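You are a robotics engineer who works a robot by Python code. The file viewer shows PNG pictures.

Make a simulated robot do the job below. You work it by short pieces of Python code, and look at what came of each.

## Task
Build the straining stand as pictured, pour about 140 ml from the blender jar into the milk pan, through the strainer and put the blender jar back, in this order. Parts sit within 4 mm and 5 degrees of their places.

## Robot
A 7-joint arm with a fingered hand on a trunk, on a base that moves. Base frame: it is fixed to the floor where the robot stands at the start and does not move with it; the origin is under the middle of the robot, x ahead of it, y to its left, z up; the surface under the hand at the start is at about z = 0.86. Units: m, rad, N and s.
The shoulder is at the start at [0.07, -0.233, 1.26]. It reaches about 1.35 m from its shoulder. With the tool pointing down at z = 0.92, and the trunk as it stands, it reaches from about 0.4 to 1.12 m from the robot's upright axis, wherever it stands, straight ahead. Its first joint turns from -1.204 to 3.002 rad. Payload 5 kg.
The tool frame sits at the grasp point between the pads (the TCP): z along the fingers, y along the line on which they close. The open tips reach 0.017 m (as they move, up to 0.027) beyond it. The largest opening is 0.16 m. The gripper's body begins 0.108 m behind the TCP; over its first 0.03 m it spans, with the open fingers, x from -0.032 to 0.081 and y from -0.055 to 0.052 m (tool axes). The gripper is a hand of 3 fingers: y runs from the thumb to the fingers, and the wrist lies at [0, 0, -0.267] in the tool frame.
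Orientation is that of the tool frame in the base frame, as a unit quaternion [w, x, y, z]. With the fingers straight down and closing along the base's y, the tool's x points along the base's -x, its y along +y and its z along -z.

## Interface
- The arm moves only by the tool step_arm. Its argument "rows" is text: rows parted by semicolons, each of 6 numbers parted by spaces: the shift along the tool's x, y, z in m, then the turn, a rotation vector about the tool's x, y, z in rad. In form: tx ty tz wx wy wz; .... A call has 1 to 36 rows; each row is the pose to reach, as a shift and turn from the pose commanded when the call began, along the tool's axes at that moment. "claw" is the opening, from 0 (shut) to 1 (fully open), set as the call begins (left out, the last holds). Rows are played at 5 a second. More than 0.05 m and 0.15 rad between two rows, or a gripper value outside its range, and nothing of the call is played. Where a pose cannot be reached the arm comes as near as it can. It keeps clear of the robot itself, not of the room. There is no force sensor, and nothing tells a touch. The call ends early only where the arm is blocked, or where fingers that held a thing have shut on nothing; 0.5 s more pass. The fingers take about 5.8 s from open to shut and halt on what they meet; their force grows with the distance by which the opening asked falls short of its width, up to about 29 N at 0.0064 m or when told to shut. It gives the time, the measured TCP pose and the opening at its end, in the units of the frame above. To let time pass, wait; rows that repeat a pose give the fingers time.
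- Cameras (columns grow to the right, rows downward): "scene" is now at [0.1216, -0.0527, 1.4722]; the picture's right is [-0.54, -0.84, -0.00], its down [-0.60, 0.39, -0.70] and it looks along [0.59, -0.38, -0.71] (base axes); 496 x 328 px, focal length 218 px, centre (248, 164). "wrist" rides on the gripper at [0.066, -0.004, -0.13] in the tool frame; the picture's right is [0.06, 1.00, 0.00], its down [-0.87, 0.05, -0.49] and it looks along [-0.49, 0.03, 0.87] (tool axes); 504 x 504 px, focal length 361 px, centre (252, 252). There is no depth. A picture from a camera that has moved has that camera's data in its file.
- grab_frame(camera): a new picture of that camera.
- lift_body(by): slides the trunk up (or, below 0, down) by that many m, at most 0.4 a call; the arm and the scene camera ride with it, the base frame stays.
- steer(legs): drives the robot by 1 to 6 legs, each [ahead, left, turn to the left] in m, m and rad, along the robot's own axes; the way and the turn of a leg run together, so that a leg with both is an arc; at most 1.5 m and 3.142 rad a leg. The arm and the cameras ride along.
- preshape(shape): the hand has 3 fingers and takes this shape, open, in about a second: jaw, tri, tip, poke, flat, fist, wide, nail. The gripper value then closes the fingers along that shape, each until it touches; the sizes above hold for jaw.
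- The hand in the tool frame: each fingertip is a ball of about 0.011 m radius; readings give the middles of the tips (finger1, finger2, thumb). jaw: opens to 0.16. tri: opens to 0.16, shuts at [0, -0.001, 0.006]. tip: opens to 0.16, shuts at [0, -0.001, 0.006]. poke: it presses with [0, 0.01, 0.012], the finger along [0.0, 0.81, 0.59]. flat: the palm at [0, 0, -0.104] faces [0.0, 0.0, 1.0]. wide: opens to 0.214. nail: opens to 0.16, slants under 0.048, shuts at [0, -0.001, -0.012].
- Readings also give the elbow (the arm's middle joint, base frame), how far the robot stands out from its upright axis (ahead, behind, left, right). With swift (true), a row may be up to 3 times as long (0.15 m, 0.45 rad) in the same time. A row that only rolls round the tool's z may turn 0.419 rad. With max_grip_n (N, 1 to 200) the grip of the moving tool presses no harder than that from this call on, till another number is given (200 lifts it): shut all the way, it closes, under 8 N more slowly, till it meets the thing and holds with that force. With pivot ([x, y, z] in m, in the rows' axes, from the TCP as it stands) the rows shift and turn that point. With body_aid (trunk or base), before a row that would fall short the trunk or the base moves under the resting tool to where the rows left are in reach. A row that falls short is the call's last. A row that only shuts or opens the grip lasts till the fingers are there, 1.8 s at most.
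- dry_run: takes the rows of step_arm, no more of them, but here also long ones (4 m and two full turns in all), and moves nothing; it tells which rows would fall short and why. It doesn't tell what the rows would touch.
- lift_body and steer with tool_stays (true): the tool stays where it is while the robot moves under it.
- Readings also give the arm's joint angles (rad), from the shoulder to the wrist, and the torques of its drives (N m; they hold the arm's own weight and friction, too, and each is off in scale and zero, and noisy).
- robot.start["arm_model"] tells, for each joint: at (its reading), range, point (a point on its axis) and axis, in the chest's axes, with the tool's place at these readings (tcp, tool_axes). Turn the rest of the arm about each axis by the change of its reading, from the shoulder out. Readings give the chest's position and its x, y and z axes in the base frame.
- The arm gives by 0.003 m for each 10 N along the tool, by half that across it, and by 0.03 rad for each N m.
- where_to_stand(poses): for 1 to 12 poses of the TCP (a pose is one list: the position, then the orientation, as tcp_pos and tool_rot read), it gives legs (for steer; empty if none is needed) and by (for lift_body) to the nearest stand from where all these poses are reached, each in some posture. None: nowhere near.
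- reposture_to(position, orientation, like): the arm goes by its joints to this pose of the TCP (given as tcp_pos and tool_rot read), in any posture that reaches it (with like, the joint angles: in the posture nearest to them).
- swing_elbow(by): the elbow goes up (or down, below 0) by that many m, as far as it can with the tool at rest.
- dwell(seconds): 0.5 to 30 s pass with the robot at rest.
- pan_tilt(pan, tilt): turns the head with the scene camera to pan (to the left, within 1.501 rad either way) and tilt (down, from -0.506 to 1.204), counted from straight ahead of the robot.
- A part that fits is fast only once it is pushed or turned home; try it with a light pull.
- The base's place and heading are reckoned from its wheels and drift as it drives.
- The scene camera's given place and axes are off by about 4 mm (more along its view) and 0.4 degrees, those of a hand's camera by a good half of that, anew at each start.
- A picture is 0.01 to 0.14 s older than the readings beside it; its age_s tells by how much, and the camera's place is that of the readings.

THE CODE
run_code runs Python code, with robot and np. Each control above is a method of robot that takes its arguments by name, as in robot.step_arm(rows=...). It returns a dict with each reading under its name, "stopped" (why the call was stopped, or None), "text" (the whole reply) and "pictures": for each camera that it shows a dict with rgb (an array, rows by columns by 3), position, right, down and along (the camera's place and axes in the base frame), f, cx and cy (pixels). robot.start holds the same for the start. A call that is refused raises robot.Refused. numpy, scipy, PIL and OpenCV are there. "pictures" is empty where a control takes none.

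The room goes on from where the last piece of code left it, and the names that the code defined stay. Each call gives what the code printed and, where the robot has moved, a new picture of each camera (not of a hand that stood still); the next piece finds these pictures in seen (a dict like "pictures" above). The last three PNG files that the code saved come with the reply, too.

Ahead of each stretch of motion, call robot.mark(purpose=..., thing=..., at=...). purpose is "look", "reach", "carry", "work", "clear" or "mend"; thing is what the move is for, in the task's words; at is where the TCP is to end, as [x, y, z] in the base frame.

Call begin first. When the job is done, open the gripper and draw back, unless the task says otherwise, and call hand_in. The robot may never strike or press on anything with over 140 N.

Request:
begin()

```text
The code runs in /workdir/runs/start0.
clock: 0.0
tcp_pos: [0.4661, -0.6517, 1.2824]
tool_rot: [-0.002, 0.0, 1.0, 0.0]
gripper_width: 0.1599
shape: jaw
fingertips: [[0.0152, 0.0899, 0.0064], [-0.0145, 0.0898, 0.0067], [0.0, -0.0923, 0.0056]]
joint angles: [0.22, 2.307, -0.07, 1.941, -1.461, 0.731, 0.298]
joint torques: [11.44, 36.01, 18.79, -13.64, -0.08, -0.01, -0.24]
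elbow: [0.0241, -0.6543, 1.6355]
trunk travel left (down, up): [-0.65, 0.29]
robot x, y, heading: [0.0, -0.0021, -0.001]
stands out: [0.518, 0.28, 0.28, 0.758]
chest position: [0.0026, -0.0074, 1.2586]
chest axes: [[1.0, 0.0, -0.0016], [0.0, 1.0, 0.0056], [0.0016, -0.0056, 1.0]]
head pan, tilt: [-0.571, 0.785]
at 0 s; pictures: scene, wrist
```

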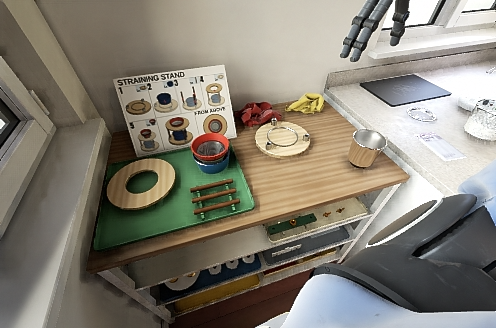

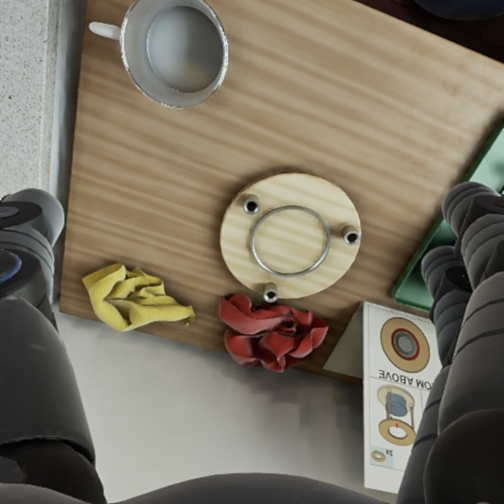

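```python
from PIL import Image
import cv2
print(robot.start.keys())
for k,v in robot.start.items():
    if k not in('pictures','text'): print(k,v)
P=robot.start['pictures']
for c in P:
    print(c,{k:(v if k!='rgb' else v.shape) for k,v in P[c].items()})
def crop(p,box,s,name):
    im=Image.fromarray(p['rgb'] if isinstance(p,dict) else p).crop(box)
    im=im.resize((im.width*s,im.height*s),Image.BICUBIC); im.save(name)
crop(P['scene'],(100,55,250,165),8,'a.png')
crop(P['scene'],(80,110,270,260),6,'b.png')
crop(P['scene'],(230,80,420,200),6,'c.png')
```

```text
dict_keys(['stopped', 'text', 'clock', 'tcp_pos', 'tool_rot', 'gripper_width', 'shape', 'fingertips', 'joint angles', 'joint torques', 'elbow', 'trunk travel left (down, up)', 'robot x, y, heading', 'stands out', 'chest position', 'chest axes', 'head pan, tilt', 'pictures', 'arm_model'])
stopped None
clock 0.0
tcp_pos [0.4661, -0.6517, 1.2824]
tool_rot [-0.002, 0.0, 1.0, 0.0]
gripper_width 0.1599
shape jaw
fingertips [[0.0152, 0.0899, 0.0064], [-0.0145, 0.0898, 0.0067], [0.0, -0.0923, 0.0056]]
joint angles [0.22, 2.307, -0.07, 1.941, -1.461, 0.731, 0.298]
joint torques [11.44, 36.01, 18.79, -13.64, -0.08, -0.01, -0.24]
elbow [0.0241, -0.6543, 1.6355]
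trunk travel left (down, up) [-0.65, 0.29]
robot x, y, heading [0.0, -0.0021, -0.001]
stands out [0.518, 0.28, 0.28, 0.758]
chest position [0.0026, -0.0074, 1.2586]
chest axes [[1.0, 0.0, -0.0016], [0.0, 1.0, 0.0056], [0.0016, -0.0056, 1.0]]
head pan, tilt [-0.571, 0.785]
arm_model {'at': [0.21956, 2.30785, -0.07051, 1.94028, -1.46119, 0.73199, 0.29897], 'range': [[-1.15192, 2.96706], [-0.40143, 2.56563], [-2.56563, 2.56563], [0.03491, 2.51327], [-1.46608, 1.46608], [-2.00713, 2.00713], [-3.00197, 3.00197]], 'point': [[0.0679, -0.1382, 0.0014], [0.0679, -0.2261, 0.0019], [0.0431, -0.3503, 0.1131], [0.0222, -0.6416, 0.3789], [0.4425, -0.5736, 0.3698], [0.4613, -0.6345, 0.3004], [0.4614, -0.6351, 0.2454]], 'axis': [[0.0, -1.0, 0.0056], [-0.9756, -0.0012, -0.2193], [-0.1474, -0.7367, 0.6599], [-0.0933, 0.6746, 0.7323], [0.2181, -0.7038, 0.6761], [0.9554, 0.2953, -0.0009], [0.0023, -0.0104, -0.9999]], 'slides': [False, False, False, False, False, False, False], 'tcp': [0.4619, -0.6373, 0.0337], 'tool_axes': [[-1.0, -0.0007, -0.0023], [-0.0007, 0.9999, -0.0104], [0.0023, -0.0104, -0.9999]]}
scene {'position': array([ 0.1216, -0.0527,  1.4722]), 'right': array([-0.5403, -0.8415, -0.0038]), 'down': array([-0.5962,  0.386 , -0.7039]), 'along': array([ 0.5938, -0.3781, -0.7103]), 'f': 218.5, 'cx': 248.0, 'cy': 164.0, 'age_s': 0.105, 'rgb': (328, 496, 3)}
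wrist {'position': array([ 0.3996, -0.6548,  1.4146]), 'right': array([-6.170e-02,  9.981e-01,  6.000e-04]), 'down': array([0.8698, 0.0534, 0.4905]), 'along': array([ 0.4896,  0.0308, -0.8715]), 'f': 360.6, 'cx': 252.0, 'cy': 252.0, 'age_s': 0.118, 'rgb': (504, 504, 3)}
at 0 s; pictures: a.png, b.png, c.png
```

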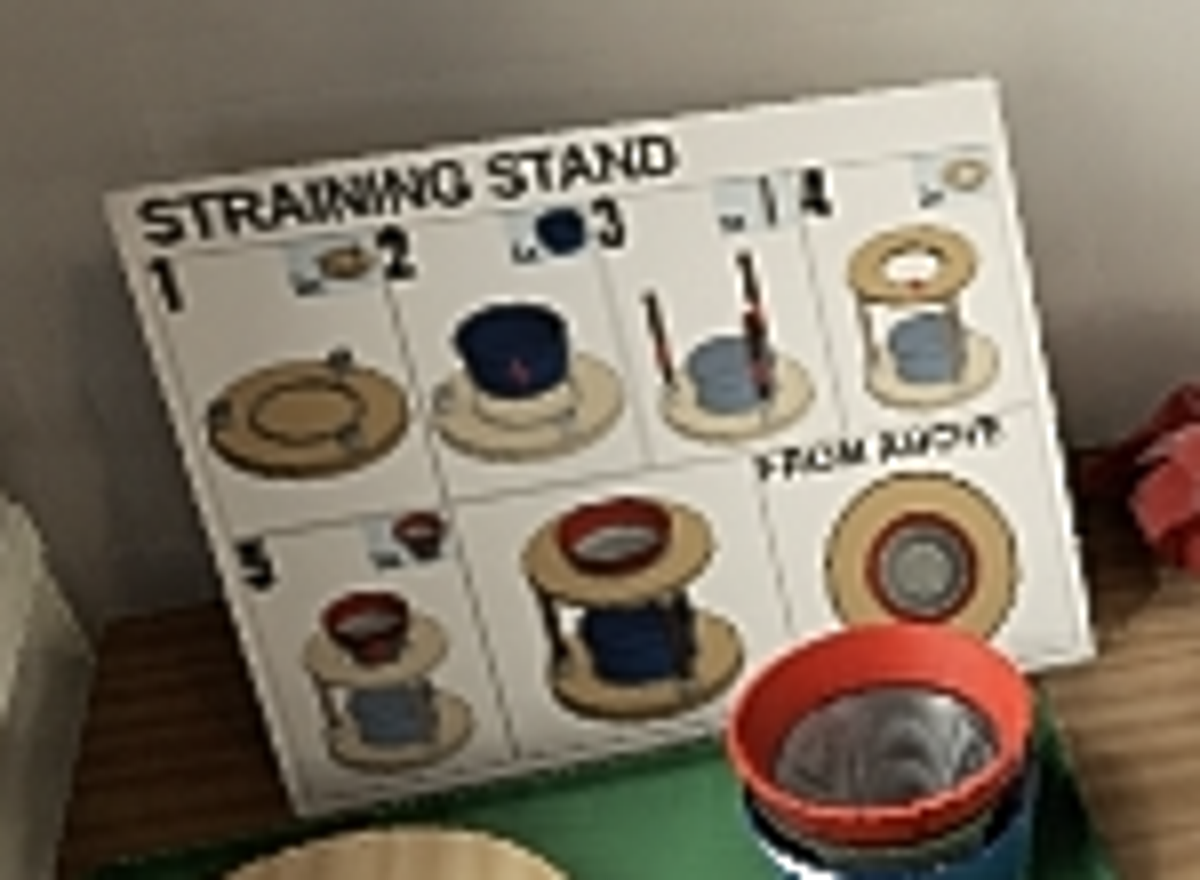

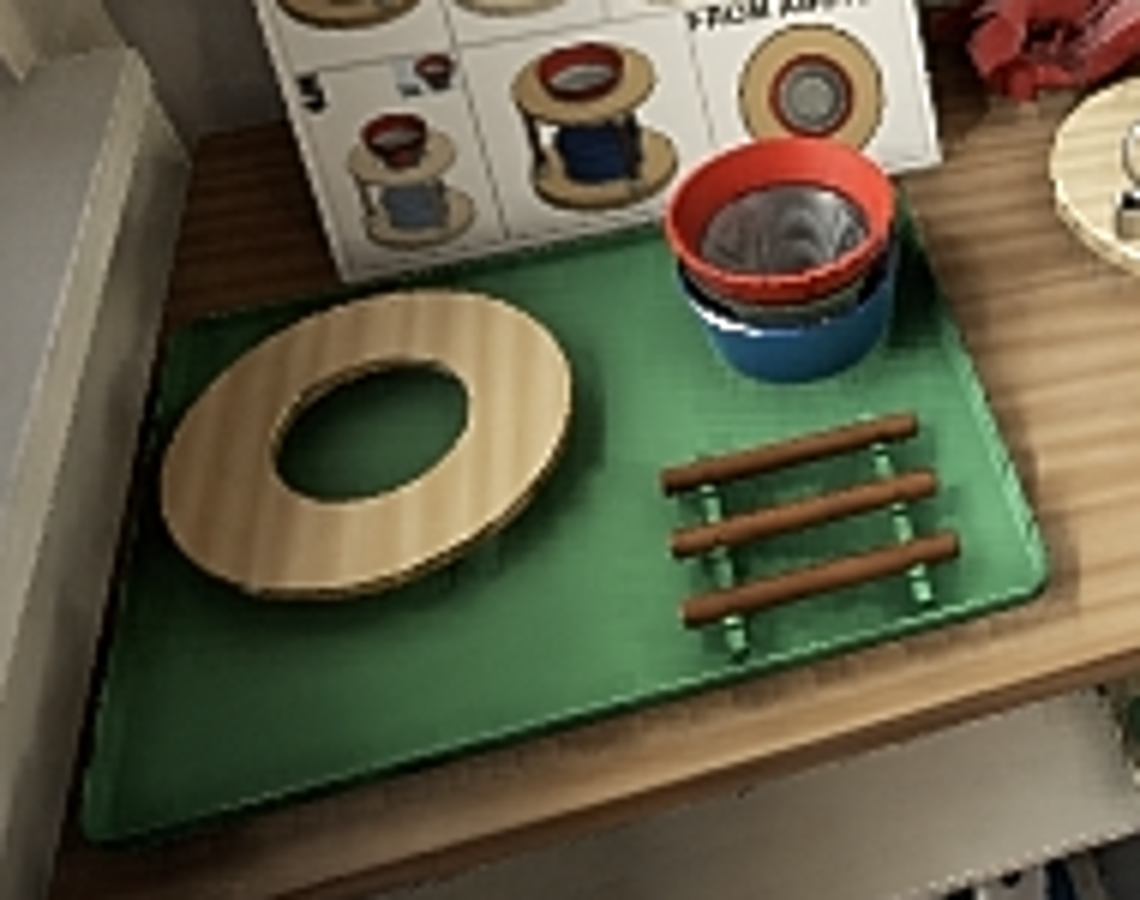

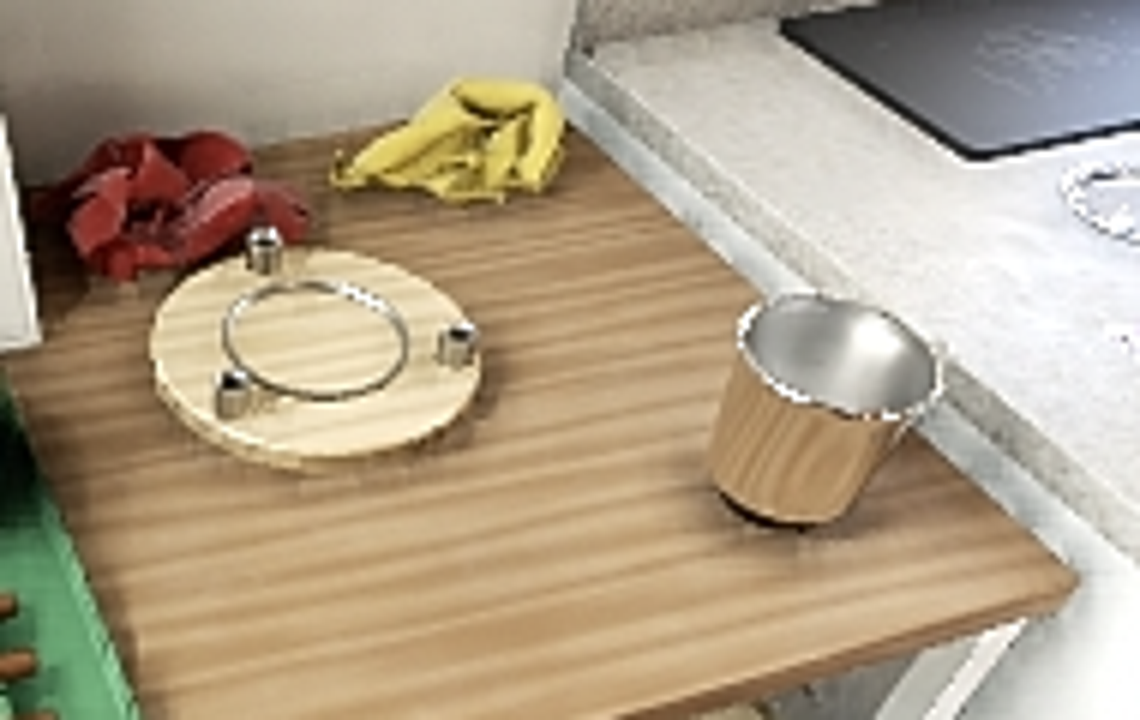

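```python
from scipy.spatial.transform import Rotation as Rot
from scipy.optimize import least_squares
np.set_printoptions(precision=4,suppress=True,linewidth=150)
def ray(p,u,v):
    d=p['along']+p['right']*(u-p['cx'])/p['f']+p['down']*(v-p['cy'])/p['f']
    return d/np.linalg.norm(d)
def bp(p,u,v,z):
    d=ray(p,u,v); return p['position']+d*(z-p['position'][2])/d[2]
def proj(p,X):
    X=np.asarray(X,float)-p['position']
    return np.stack([p['cx']+p['f']*(X@p['right'])/(X@p['along']),p['cy']+p['f']*(X@p['down'])/(X@p['along'])],-1)
def tri(obs):
    A=np.zeros((3,3));b=np.zeros(3)
    for p,u,v in obs:
        d=ray(p,u,v);M=np.eye(3)-np.outer(d,d);A+=M;b+=M@p['position']
    X=np.linalg.solve(A,b)
    return X,[ (proj(p,X)-[u,v]).round(1).tolist() for p,u,v in obs]
S0,W0=P['scene'],P['wrist']
crop(W0,(200,150,380,330),6,'a.png')
crop(W0,(70,0,250,130),6,'b.png')
im=Image.fromarray(W0['rgb']).crop((340,290,450,504)).rotate(180); im.resize((110*5,214*5),Image.BICUBIC).save('c.png')
print(tri([(S0,230+263/6,80+236/6),(W0,271,296)]))
print(tri([(S0,230+460/6,80+331/6),(W0,251,206)]))
print(tri([(S0,230+232/6,80+380/6),(W0,352,237)]))
for n,(u,v) in dict(tFR=(409,176),tFL=(87,265),tBR=(325,101),trFL=(95,249),trFR=(254,207),ringc=(141,182),rod1a=(191,190),rod1b=(232,181),rod3a=(194,212),rod3b=(239,201),pan=(213,165),jar=(362,160)).items(): print(n,bp(S0,u,v,0.86))
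print(bp(W0,60,311,.86),bp(W0,88,0,.86),bp(W0,360,0,.86),bp(W0,503,62,.86))
```

```text
(array([ 0.7632, -0.5998,  0.9152]), [[-0.1, -0.1], [-0.1, -0.5]])
(array([ 0.6005, -0.6442,  0.9137]), [[-0.4, -0.3], [-0.4, -1.4]])
(array([ 0.6446, -0.483 ,  0.9114]), [[-0.2, -0.2], [-0.2, -0.7]])
tFR [ 0.2543 -0.8483  0.86  ]
tFL [0.5462 0.1965 0.86  ]
tBR [ 0.814  -0.9986  0.86  ]
trFL [0.5833 0.1727 0.86  ]
trFR [ 0.4545 -0.2872  0.86  ]
ringc [ 0.768  -0.0002  0.86  ]
rod1a [ 0.634  -0.1397  0.86  ]
rod1b [ 0.5915 -0.282   0.86  ]
rod3a [ 0.5442 -0.1132  0.86  ]
rod3b [ 0.5018 -0.258   0.86  ]
pan [ 0.7035 -0.2601  0.86  ]
jar [ 0.4042 -0.7742  0.86  ]
[ 0.8654 -0.9994  0.86  ] [ 0.3584 -0.8651  0.86  ] [ 0.3371 -0.5212  0.86  ] [ 0.3939 -0.3124  0.86  ]
at 0 s; pictures: a.png, b.png, c.png
```

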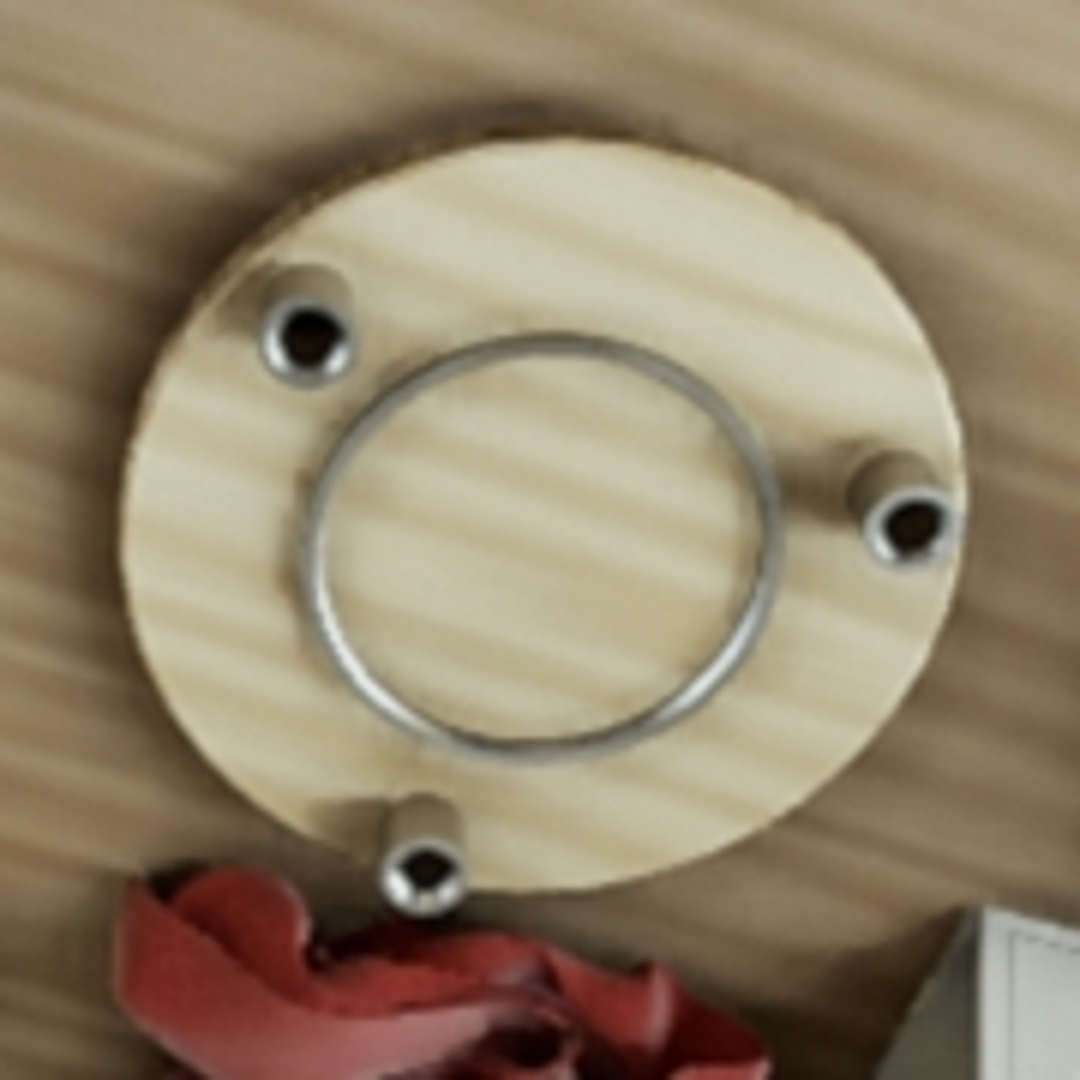

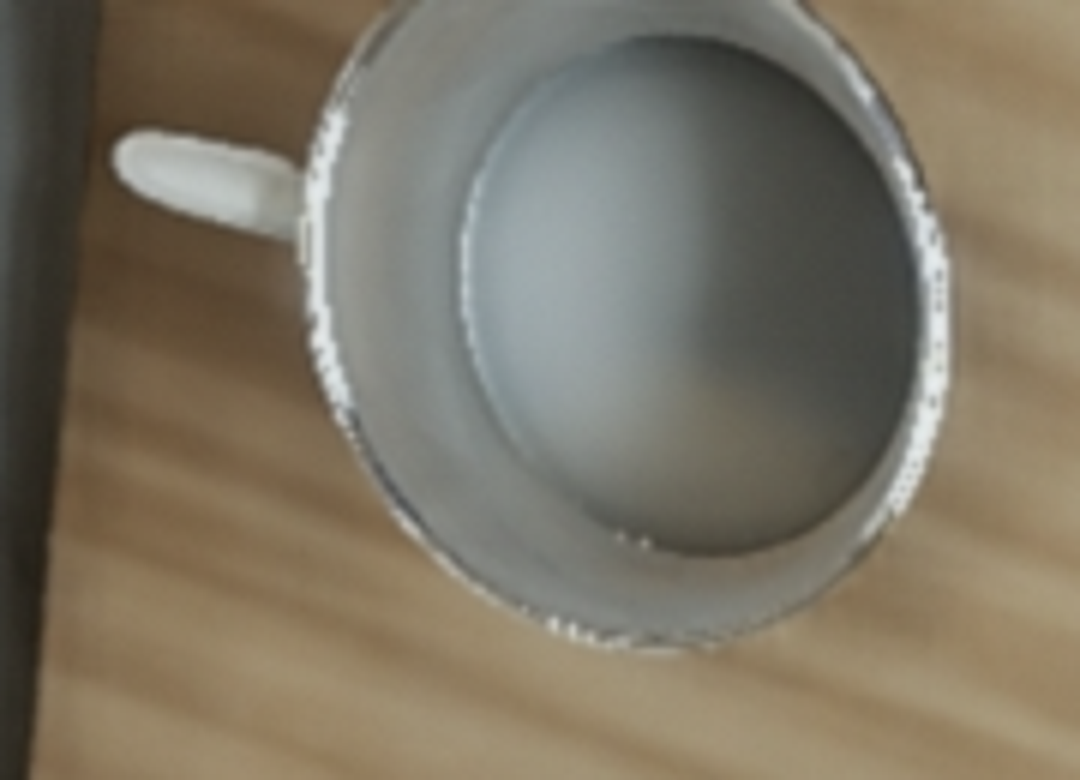

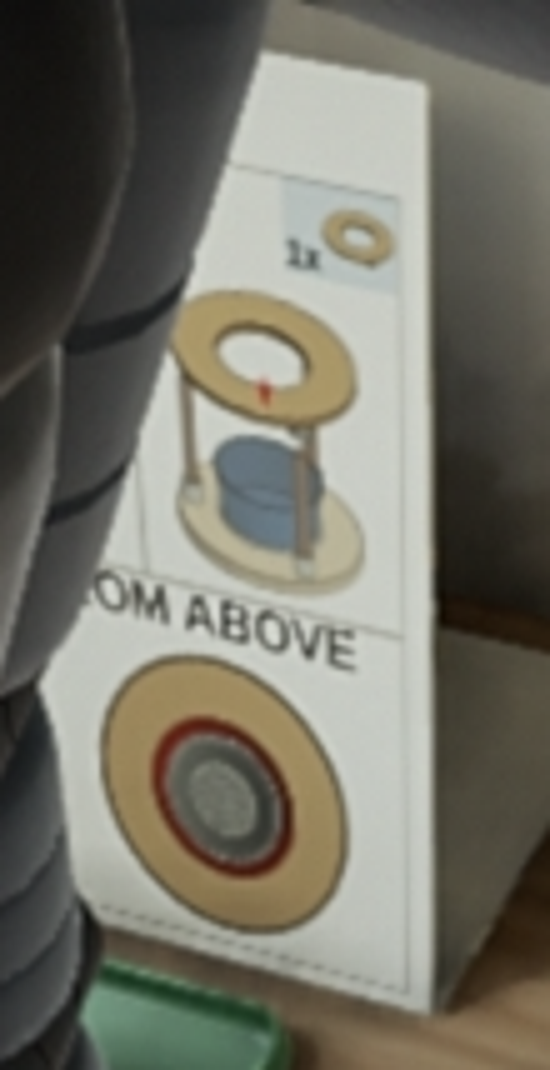

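```python
AM=robot.start['arm_model']
q_at=np.array(AM['at']);qr=np.array(AM['range']);Pt=np.array(AM['point']);Ax=np.array(AM['axis']);Ax/=np.linalg.norm(Ax,axis=1)[:,None]
def q2R(q): return Rot.from_quat([q[1],q[2],q[3],q[0]]).as_matrix()
def R2q(R):
    x=Rot.from_matrix(R).as_quat(); return [x[3],x[0],x[1],x[2]]
def rv(v): return Rot.from_rotvec(v).as_matrix()
def lg(R): return Rot.from_matrix(R).as_rotvec()
last=robot.start
def chest(r=None):
    r=r or last
    return np.array(r['chest position']),np.array(r['chest axes']).T
def fk(q,ch=None,full=False):
    cp,cR=ch or chest()
    R=np.eye(3);t=np.zeros(3);pts=[];axs=[]
    for i in range(7):
        pts.append(cR@(R@Pt[i]+t)+cp);axs.append(cR@R@Ax[i])
        Ri=cv2.Rodrigues(Ax[i]*(q[i]-q_at[i]))[0]
        t=t+R@(Pt[i]-Ri@Pt[i]);R=R@Ri
    p=cR@(R@np.array(AM['tcp'])+t)+cp;Rt=cR@R@np.array(AM['tool_axes']).T
    return (p,Rt,np.array(pts),np.array(axs)) if full else (p,Rt)
print(fk(np.array(last['joint angles']),full=True))
def ik(p,R,q0,ch=None,w=0.02):
    def f(q):
        pp,RR=fk(q,ch); return np.r_[(pp-p)*10,lg(RR@R.T)*3,w*(q-q0)]
    s=least_squares(f,np.clip(q0,qr[:,0]+1e-3,qr[:,1]-1e-3),bounds=(qr[:,0],qr[:,1]))
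    return s.x,np.linalg.norm(s.fun[:6])
def ortho(p,z,x0,x1,y0,y1,res,name=None,grid=0.05):
    xs=np.arange(x1,x0,-res);ys=np.arange(y1,y0,-res)
    X,Y=np.meshgrid(xs,ys,indexing='ij')
    uv=proj(p,np.stack([X,Y,np.full_like(X,z)],-1))-0.5
    im=cv2.remap(p['rgb'],uv[...,0].astype('f4'),uv[...,1].astype('f4'),cv2.INTER_CUBIC)
    if grid:
        for x in np.arange(np.ceil(x0/grid)*grid,x1,grid):
            r=int(round((x1-x)/res)); cv2.putText(im,'%.2f'%x,(0,r),0,0.4,(255,255,0),1)
            for y in np.arange(np.ceil(y0/grid)*grid,y1,grid):
                c=int(round((y1-y)/res)); cv2.drawMarker(im,(c,r),(0,255,255),0,5,1)
        for y in np.arange(np.ceil(y0/grid)*grid,y1,grid):
            c=int(round((y1-y)/res)); cv2.putText(im,'%.2f'%y,(c-18,12),0,0.4,(255,255,0),1)
    if name: Image.fromarray(im).save(name)
    return im
ortho(S0,0.87,0.15,1.2,-1.1,0.35,0.0012,'a.png')
crop(S0,(130,120,200,160),16,'b.png')
crop(S0,(180,125,240,180),16,'c.png')
```

```text
(array([ 0.4647, -0.6447,  1.2878]), array([[-1.    , -0.0029,  0.0015],
       [-0.0028,  1.    , -0.005 ],
       [-0.0015, -0.005 , -1.    ]]), array([[ 0.0705, -0.1456,  1.2591],
       [ 0.0705, -0.2335,  1.2591],
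       [ 0.0459, -0.3584,  1.3696],
       [ 0.0253, -0.6514,  1.6335],
       [ 0.4455, -0.5829,  1.6243],
       [ 0.4643, -0.6434,  1.5545],
       [ 0.4644, -0.6437,  1.4995]]), array([[ 0.    , -1.    ,  0.    ],
       [-0.9759,  0.    , -0.2182],
       [-0.1465, -0.741 ,  0.6554],
       [-0.0931,  0.6699,  0.7366],
       [ 0.2197, -0.7078,  0.6714],
       [ 0.9551,  0.2964, -0.0001],
       [ 0.0015, -0.005 , -1.    ]]))
at 0 s; pictures: a.png, b.png, c.png
```

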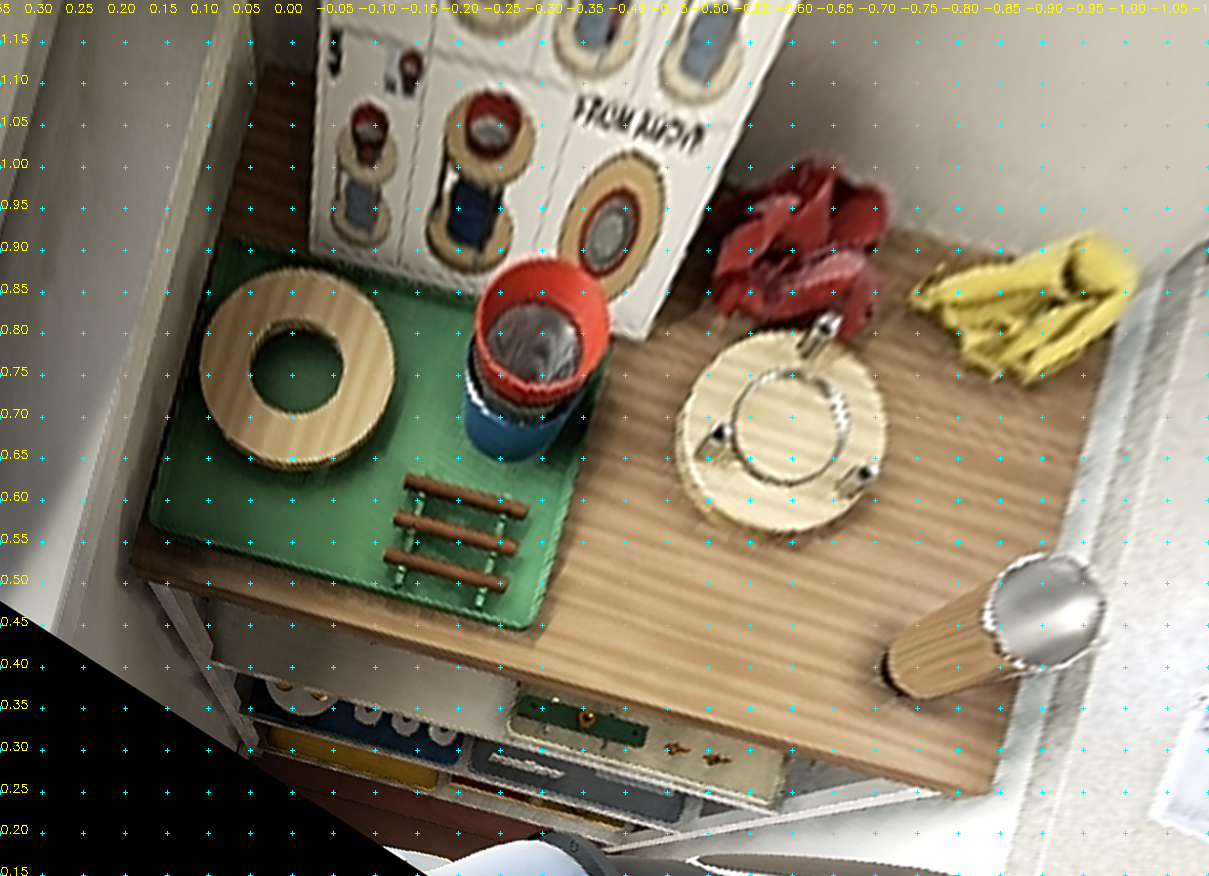

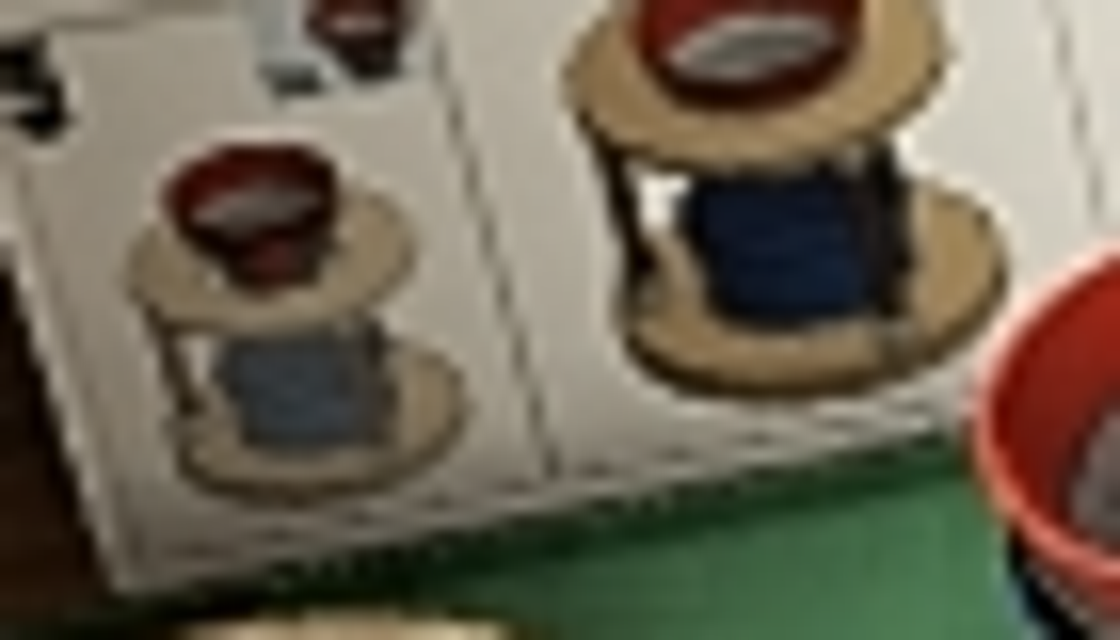

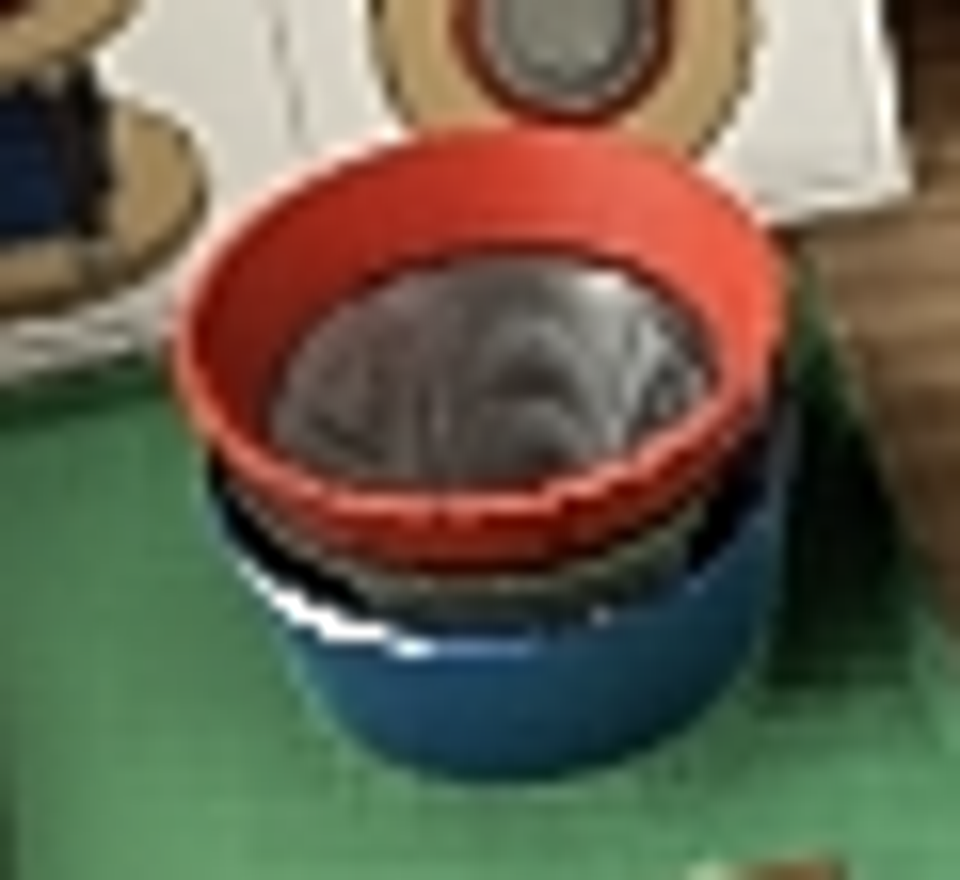

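```python
from scipy.spatial.transform import Slerp
from scipy.ndimage import gaussian_filter1d
cmd_p=np.array(last['tcp_pos']);cmd_R=q2R(last['tool_rot'])
Rz=lambda d: rv([0,0,np.radians(d)])
Rx=lambda d: rv([np.radians(d),0,0])
Ry=lambda d: rv([0,np.radians(d),0])
RD=np.diag([-1.,1,-1])
def ori(yaw,pitch=0,roll=0):
    "pitch 0: fingers down; 90: fingers level along yaw, camera on top"
    return Rz(yaw)@Ry(-pitch)@RD@Rz(roll)
def path(wps,v=0.04,w=0.12,start=None,smooth=1.0):
    p0,R0=start or (cmd_p,cmd_R)
    ps=[np.array(p0,float)];Rs=[R0];ts=[0]
    for wp in wps:
        p=np.array(wp[0],float);R=wp[1] if wp[1] is not None else Rs[-1]
        vv=wp[2] if len(wp)>2 else v
        ts.append(ts[-1]+max(np.linalg.norm(p-ps[-1])/vv,np.linalg.norm(lg(R@Rs[-1].T))/w,1e-3));ps.append(p);Rs.append(R)
    ts=np.array(ts);ps=np.array(ps);T=ts[-1]
    pad=1.0*smooth
    tt=np.arange(-3*pad-1,T+3*pad+1,0.02);tc=np.clip(tt,0,T)
    Pp=np.stack([np.interp(tc,ts,ps[:,i]) for i in range(3)],1)
    Q=Slerp(ts,Rot.from_matrix(Rs))(tc).as_quat()
    for i in range(1,len(Q)):
        if Q[i]@Q[i-1]<0:Q[i]*=-1
    from scipy.ndimage import uniform_filter1d
    k=int(2*pad/0.02)|1
    Pp=uniform_filter1d(Pp,k,axis=0,mode='nearest');Q=uniform_filter1d(Q,k,axis=0,mode='nearest')
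    n=int(np.ceil(T+2*pad));out=[]
    for t in np.linspace(-pad,T+pad,n+1)[1:]:
        i=np.argmin(abs(tt-t));out.append((Pp[i],Rot.from_quat(Q[i]).as_matrix()))
    out[-1]=(ps[-1],Rs[-1]);return out
def rows_of(poses):
    return '; '.join(' '.join('%.5f'%x for x in np.r_[cmd_R.T@(p-cmd_p),lg(cmd_R.T@R)]) for p,R in poses)
hist=[]
def show(r):
    R=q2R(r['tool_rot'])
    print('t',r['clock'],'stopped',r['stopped'],'tcp',r['tcp_pos'],'err mm',((np.array(r['tcp_pos'])-cmd_p)*1e3).round(1),'rot err deg',np.degrees(lg(R@cmd_R.T)).round(2),'w',r['gripper_width'])
    print('  q',r['joint angles'],'tau',r['joint torques'],'elbow',r['elbow']);print('  tips',r['fingertips'],'chest',r['chest position'],r['robot x, y, heading'])
def play(poses,quiet=False,**kw):
    global cmd_p,cmd_R,last
    while poses:
        ch,poses=poses[:36],poses[36:]
        r=robot.step_arm(rows=rows_of(ch),**kw);last=r;hist.append(r)
        cmd_p,cmd_R=np.array(ch[-1][0]),ch[-1][1]
        if r['stopped']:
            print(r['text']);show(r)
            cmd_p=np.array(r['tcp_pos']);cmd_R=q2R(r['tool_rot']);return r
        kw.pop('claw',None)
    if not quiet: show(r)
    return r
def go(wps,v=0.04,w=0.12,smooth=1.0,**kw): return play(path(wps,v,w,smooth=smooth),**kw)
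def dry(wps): 
    r=robot.dry_run(rows=rows_of([(np.array(w[0]),w[1]) for w in wps]));print(r['text']);return r
tgt=[0.53,-0.22,1.22]
dry([(tgt,ori(-15))])
robot.mark(purpose='reach',thing='strainer',at=[0.69,-0.26,0.95])
r=go([(tgt,ori(-15))])
print(r['text'],r['pictures'].keys())
```

```text
every row is in reach
fingertips at the last pose, as now bent (base frame): [[0.537, -0.128, 1.216], [0.566, -0.136, 1.216], [0.505, -0.308, 1.218]]
t 4.0 stopped None tcp [0.5274, -0.2193, 1.2258] err mm [-2.6  0.7  5.8] rot err deg [ 0.07 -0.36  0.18] w 0.16
  q [-0.389, 2.449, 0.878, 2.285, -1.145, 0.735, 1.696] tau [21.63, 16.56, 15.47, -14.61, -0.01, 0.03, -0.16] elbow [0.2613, -0.5681, 1.6694]
  tips [[0.0157, 0.0891, 0.0054], [-0.0153, 0.09, 0.0062], [0.0, -0.0923, 0.0056]] chest [0.0036, -0.0037, 1.2595] [0.0, -0.0021, -0.001]
clock: 4.0
tcp_pos: [0.5274, -0.2193, 1.2258]
tool_rot: [0.003, 0.129, 0.992, 0.001]
gripper_width: 0.16
shape: jaw
fingertips: [[0.0157, 0.0891, 0.0054], [-0.0153, 0.09, 0.0062], [0.0, -0.0923, 0.0056]]
joint angles: [-0.389, 2.449, 0.878, 2.285, -1.145, 0.735, 1.696]
joint torques: [21.63, 16.56, 15.47, -14.61, -0.01, 0.03, -0.16]
elbow: [0.2613, -0.5681, 1.6694]
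joints allow a turn about the tool's z of: [1.222, -4.712]
trunk travel left (down, up): [-0.65, 0.29]
robot x, y, heading: [0.0, -0.0021, -0.001]
stands out: [0.584, 0.28, 0.28, 0.673]
chest position: [0.0036, -0.0037, 1.2595]
chest axes: [[1.0, 0.0001, -0.0028], [-0.0001, 1.0, 0.0041], [0.0028, -0.0041, 1.0]]
head pan, tilt: [-0.571, 0.785] dict_keys([])
at 4 s; pictures: scene, wrist
```

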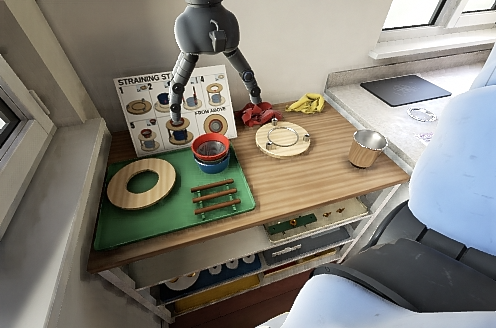

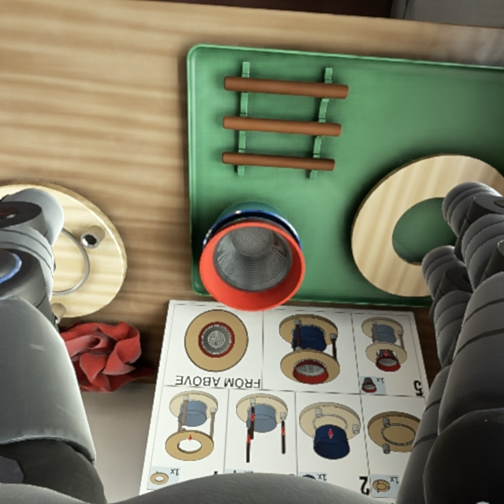

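```python
S1,W1=seen['scene'],seen['wrist']
def cropr(p,box,s,name):
    im=Image.fromarray(p['rgb']).crop(box).rotate(180); im.resize((im.width*s,im.height*s),Image.BICUBIC).save(name)
cropr(W1,(135,295,440,500),5,'a.png')
crop(W1,(185,185,325,325),8,'b.png')
crop(W1,(200,50,370,190),7,'c.png')
print({k:v for k,v in W1.items() if k!='rgb'})
```

```text
{'position': array([ 0.4626, -0.2066,  1.3555]), 'right': array([0.1925, 0.9813, 0.0007]), 'down': array([ 0.852 , -0.1674,  0.4961]), 'along': array([ 0.4869, -0.0949, -0.8683]), 'f': 360.6, 'cx': 252.0, 'cy': 252.0, 'age_s': 0.123}
at 4 s; pictures: a.png, b.png, c.png
```

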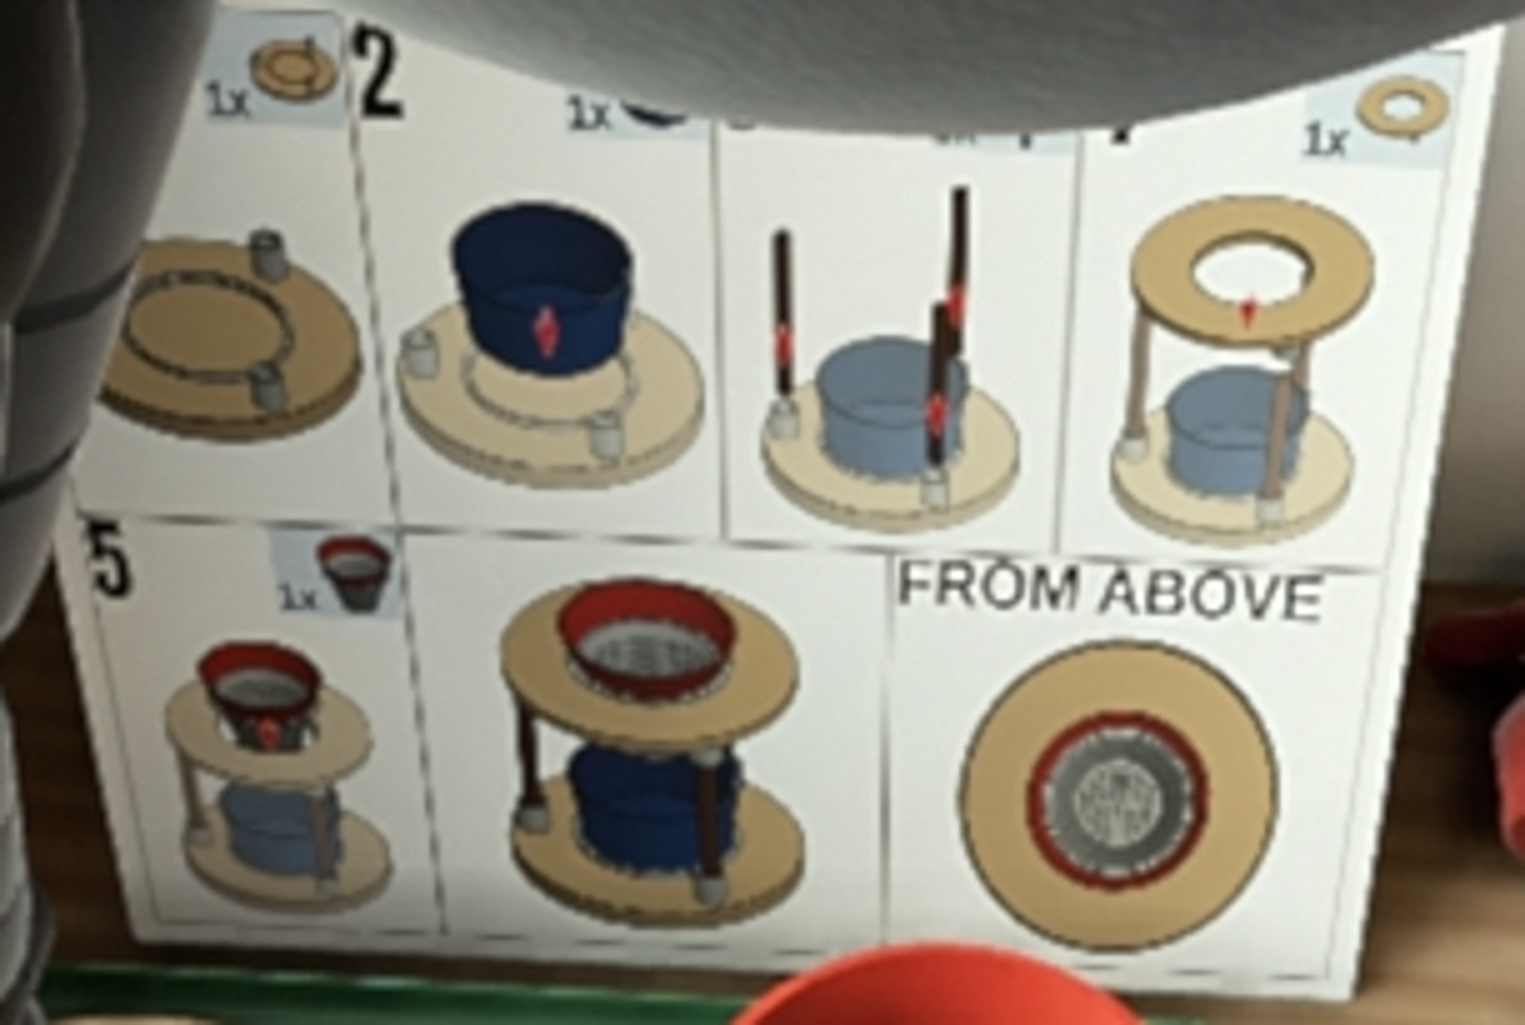

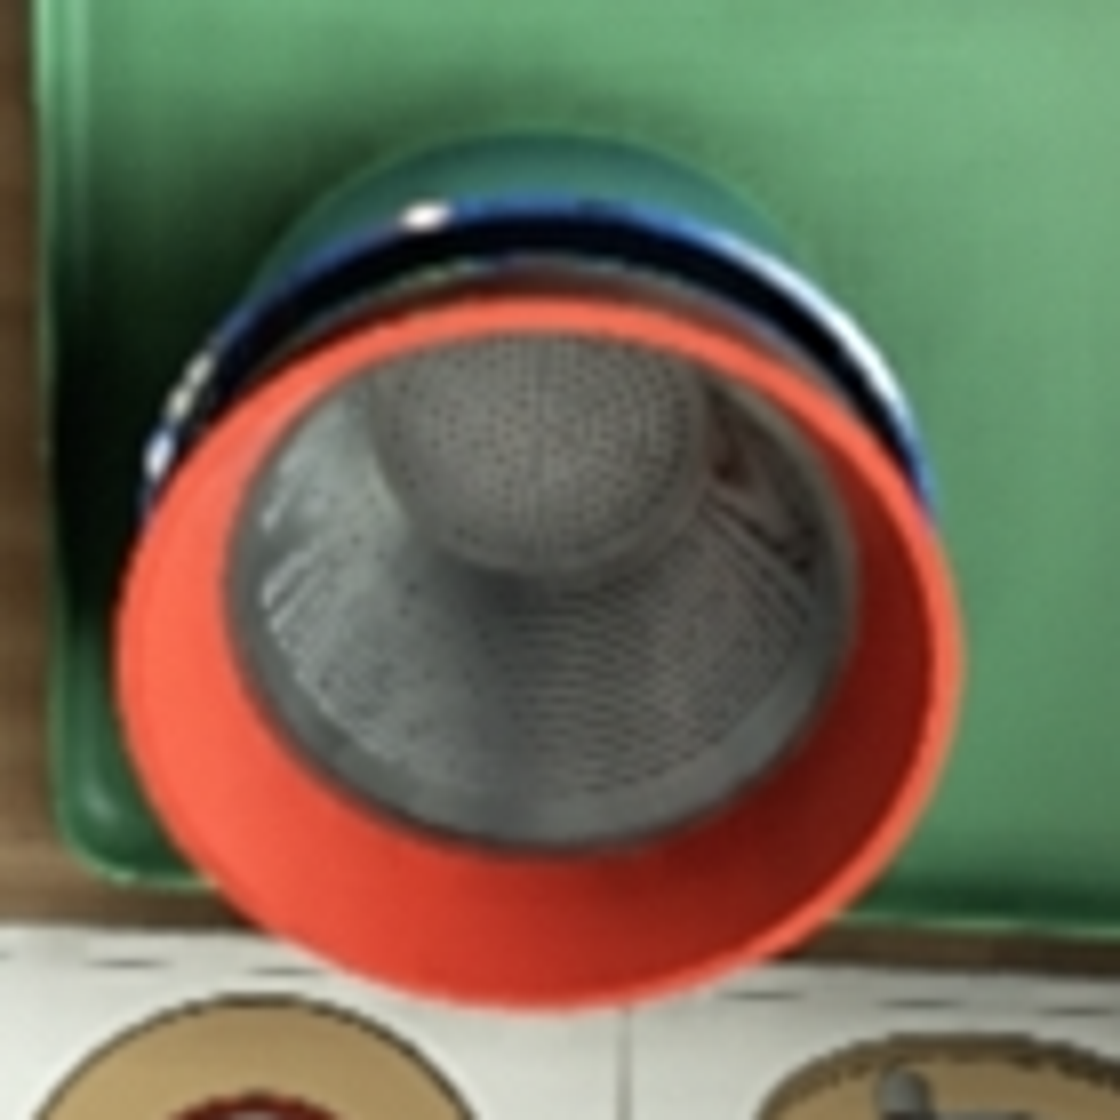

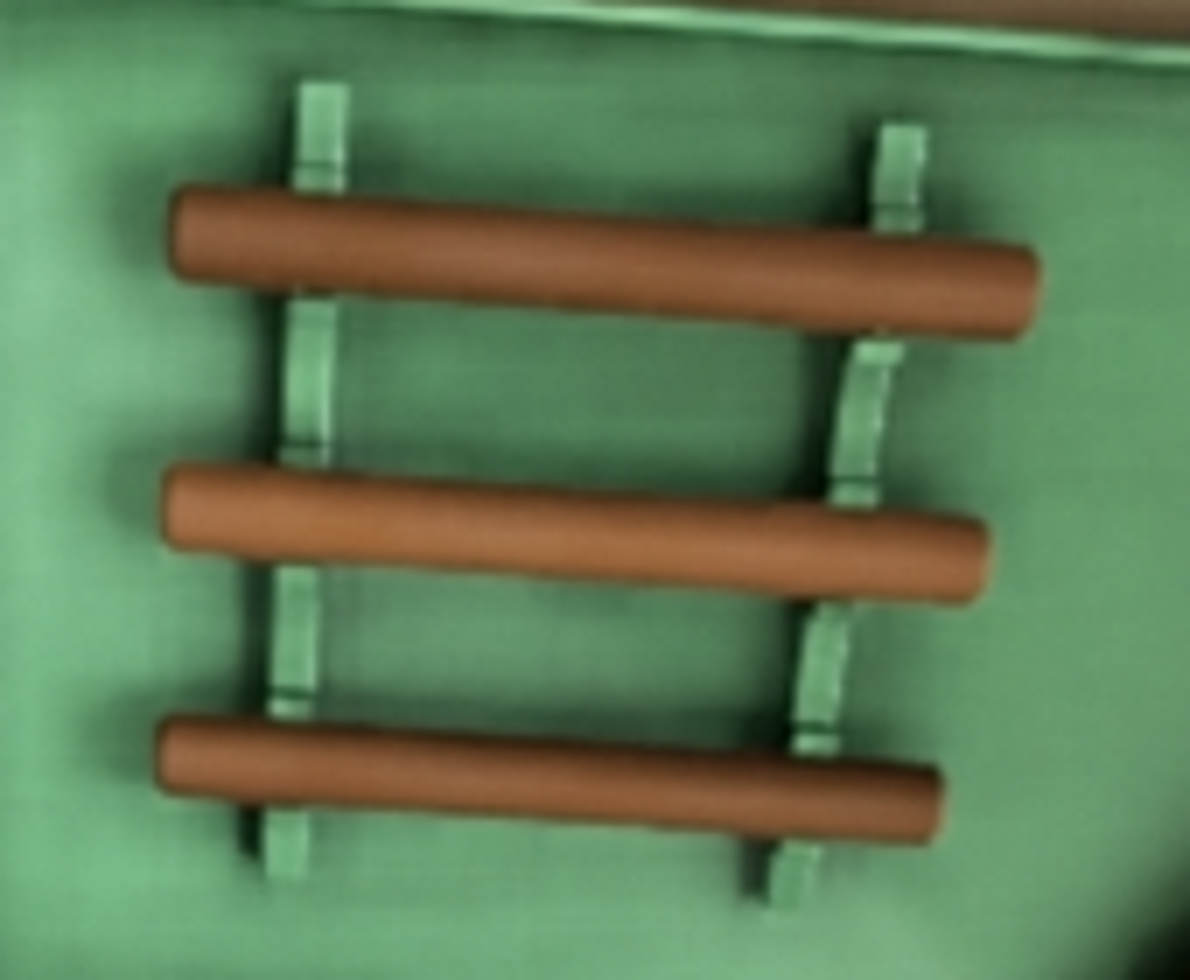

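```python
from scipy.ndimage import map_coordinates
def circ(c,r,n=180,R=np.eye(3),a=(0,360)):
    t=np.radians(np.linspace(a[0],a[1],n,endpoint=False))
    return np.array(c)+r*np.stack([np.cos(t),np.sin(t),0*t],1)@R.T
def samp(p,uv):
    im=p['rgb'].astype(float)
    return np.stack([map_coordinates(im[...,k],[uv[...,1]-.5,uv[...,0]-.5],order=1,mode='nearest') for k in range(3)],-1)
def edges(p,c,r,rng=2.5,a=(0,360),n=90,fn=None,thr=6,R=np.eye(3)):
    uv=proj(p,circ(c,r,n,R,a));uv2=proj(p,circ(c,r,n,R,(a[0]+.1,a[1]+.1)));t=uv2-uv;t/=np.linalg.norm(t,axis=1)[:,None]
    nr=np.stack([t[:,1],-t[:,0]],1);nr*=np.sign(((uv-proj(p,c))*nr).sum(1))[:,None]
    s=np.arange(-rng-.5,rng+.51,0.1);out=[]
    V=np.mean([samp(p,uv[:,None]+s[None,:,None]*nr[:,None]+k*t[:,None]) for k in(-.7,0,.7)],0)
    for i in range(n):
        if not(2<uv[i,0]<p['rgb'].shape[1]-2 and 2<uv[i,1]<p['rgb'].shape[0]-2):continue
        g=gaussian_filter1d(V[i],4,axis=0,order=1)*10
        g=np.linalg.norm(g,axis=1) if fn is None else g@np.array(fn,float)
        j=np.argmax(g)
        if 4<j<len(s)-5 and g[j]>thr: out.append(uv[i]+s[j]*nr[i])
    return np.array(out)
def cres(p,pts,c,r,R=np.eye(3)):
    uv=proj(p,circ(c,r,720,R));d=pts[:,None]-uv[None];j=np.argmin((d**2).sum(-1),1)
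    t=uv[(j+1)%720]-uv[j-1];t/=np.linalg.norm(t,axis=1)[:,None];e=pts-uv[j]
    return e[:,0]*t[:,1]-e[:,1]*t[:,0]
def fitc(obs,x0,z=None,r=None):
    def un(x):
        x=x.copy()
        if z is not None:x[2]=z
        if r is not None:x[3]=r
        return x
    f=lambda x:np.concatenate([cres(p,np.array(q,float),un(x)[:3],un(x)[3]) for p,q in obs])
    s=least_squares(f,np.array(x0,float),loss='soft_l1',f_scale=0.3,x_scale=1e-3,diff_step=1e-4)
    return un(s.x),round(float(np.median(abs(s.fun))),2),len(s.fun)
def over(p,box,s,name,curves=(),pts=(),rot=0):
    im=Image.fromarray(p['rgb']).crop(box);im=np.array(im.resize((im.width*s,im.height*s),Image.BICUBIC))
    cols=[(0,255,255),(255,255,0),(255,0,255),(0,255,0),(255,128,0),(255,255,255)]
    for i,c in enumerate(curves):
        for u in (proj(p,np.atleast_2d(c))-box[:2])*s: cv2.circle(im,(int(u[0]),int(u[1])),1,cols[i%6],-1)
    for u in pts:
        u=(np.array(u)-box[:2])*s; cv2.drawMarker(im,(int(u[0]),int(u[1])),(255,0,0),0,6,1)
    Image.fromarray(im).rotate(rot,expand=True).save(name)
cp=lambda pts,box,s: np.array(pts,float)/s+box[:2]
x=fitc([(W1,cp([(115,650),(550,295),(965,660),(540,1012),(230,910),(850,900),(240,400),(830,410)],(185,185),8)),(S0,cp([(170,350),(520,125),(790,300),(430,520),(280,195),(680,455)],(180,125),16))],[.69,-.26,.97,.06]);print(x)
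x=x[0]
for k in range(2):
    x,e,n=fitc([(W1,edges(W1,x[:3],x[3],fn=(-1,1,0))),(S0,edges(S0,x[:3],x[3],1.5,a=(-110,70),fn=(-1,1,0))),(S1,edges(S1,x[:3],x[3],1.5,a=(-110,70),fn=(-1,1,0)))],x);print(x,e,n)
str_top=x
pan_top=fitc([(W1,cp([(142,480),(200,360),(330,245),(550,195),(760,240),(880,350),(935,500)],(185,185),8)),(S0,cp([(200,480),(270,610),(420,660),(600,635),(740,540),(797,410)],(180,125),16))],[.69,-.26,.93,.06]);print('pan top',pan_top)
pan_bot=fitc([(W1,cp([(330,205),(430,150),(550,130),(660,150),(750,195)],(185,185),8)),(S0,cp([(370,735),(500,778),(640,745),(720,685)],(180,125),16))],[.69,-.26,.865,.05],z=.865);print('pan bot',pan_bot)
sb=fitc([(W1,cp([(370,400),(410,520),(540,585),(670,530),(708,430)],(185,185),8))],[.69,-.26,.87,.03],z=.87);print('str bot',sb)
for z in(.93,.94,.95): print('band bottom',fitc([(W1,cp([(225,580),(300,770),(540,860),(780,770),(860,580),(800,430),(280,430)],(185,185),8))],[.69,-.26,.87,.03],z=z))
for wa,sa in [((170,233),(957,545)),((1040,292),(685,613)),((163,507),(935,483)),((990,560),(673,543)),((157,757),(916,426)),((943,803),(665,481))]:
    print(tri([(W1,*cp(wa,(200,50),7)),(S0,*cp(sa,(80,110),6))]))
b=np.array([.669,-.576,.885,.115])
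x=fitc([(W0,cp([(122,540),(560,138),(965,480),(540,892),(230,770),(850,740),(260,260),(830,225)],(200,150),6)),(S0,cp([(150,345),(310,248),(482,360),(320,458),(200,420),(430,290)],(230,80),6))],b);print('base',x);base_top=x[0]
x=fitc([(W0,cp([(315,570),(550,343),(772,530),(540,750),(380,700),(700,690),(390,400),(700,395)],(200,150),6)),(S0,cp([(226,330),(305,285),(406,345),(325,396)],(230,80),6))],b);print('base ring',x);base_ring=x[0]
over(W1,(185,185,325,325),7,'a.png',[circ(str_top[:3],str_top[3]),circ(pan_top[0][:3],pan_top[0][3]),circ(pan_bot[0][:3],pan_bot[0][3])])
print('card',tri([(W1,170,301),(S0,237,137)]),tri([(W1,414,312),(S0,138,157)]),tri([(W0,450-430/5,504-85/5),(S0,100+995/8,55+78/8)]))
```

```text
(array([ 0.7105, -0.255 ,  0.9613,  0.0687]), 0.46, 14)
[ 0.7083 -0.2547  0.9642  0.0676] 0.87 270
[ 0.7084 -0.2547  0.964   0.0677] 0.89 270
pan top (array([ 0.7123, -0.2549,  0.9196,  0.0698]), 0.59, 13)
pan bot (array([ 0.7154, -0.2543,  0.865 ,  0.0616]), 0.16, 9)
str bot (array([ 0.7136, -0.255 ,  0.87  ,  0.0324]), 0.18, 5)
band bottom (array([ 0.7145, -0.2548,  0.93  ,  0.0548]), 0.16, 7)
band bottom (array([ 0.7086, -0.2537,  0.94  ,  0.0535]), 0.16, 7)
band bottom (array([ 0.7026, -0.2525,  0.95  ,  0.0522]), 0.16, 7)
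(array([ 0.4929, -0.2504,  0.8764]), [[-3.4, -0.9], [-1.2, 0.2]])
(array([ 0.5288, -0.1067,  0.8861]), [[-4.0, -1.6], [-1.7, -0.2]])
(array([ 0.5367, -0.2621,  0.876 ]), [[-3.2, -0.8], [-1.2, 0.2]])
(array([ 0.5708, -0.1185,  0.8891]), [[-3.6, -1.5], [-1.5, -0.2]])
(array([ 0.5808, -0.2743,  0.8747]), [[-3.4, -0.9], [-1.3, 0.1]])
(array([ 0.6125, -0.1307,  0.89  ]), [[-3.7, -1.7], [-1.6, -0.3]])
base (array([ 0.6721, -0.5741,  0.886 ,  0.1152]), 0.42, 14)
base ring (array([ 0.6726, -0.5748,  0.8913,  0.0628]), 0.38, 12)
card (array([ 0.8064, -0.4235,  0.8597]), [[-3.7, -0.5], [-1.4, 0.2]]) (array([ 0.8824, -0.0215,  0.8881]), [[-2.5, -2.3], [-1.2, -0.8]]) (array([ 0.936 , -0.4605,  1.1286]), [[-0.1, -0.6], [-0.0, -0.1]])
at 4 s; pictures: a.png
```

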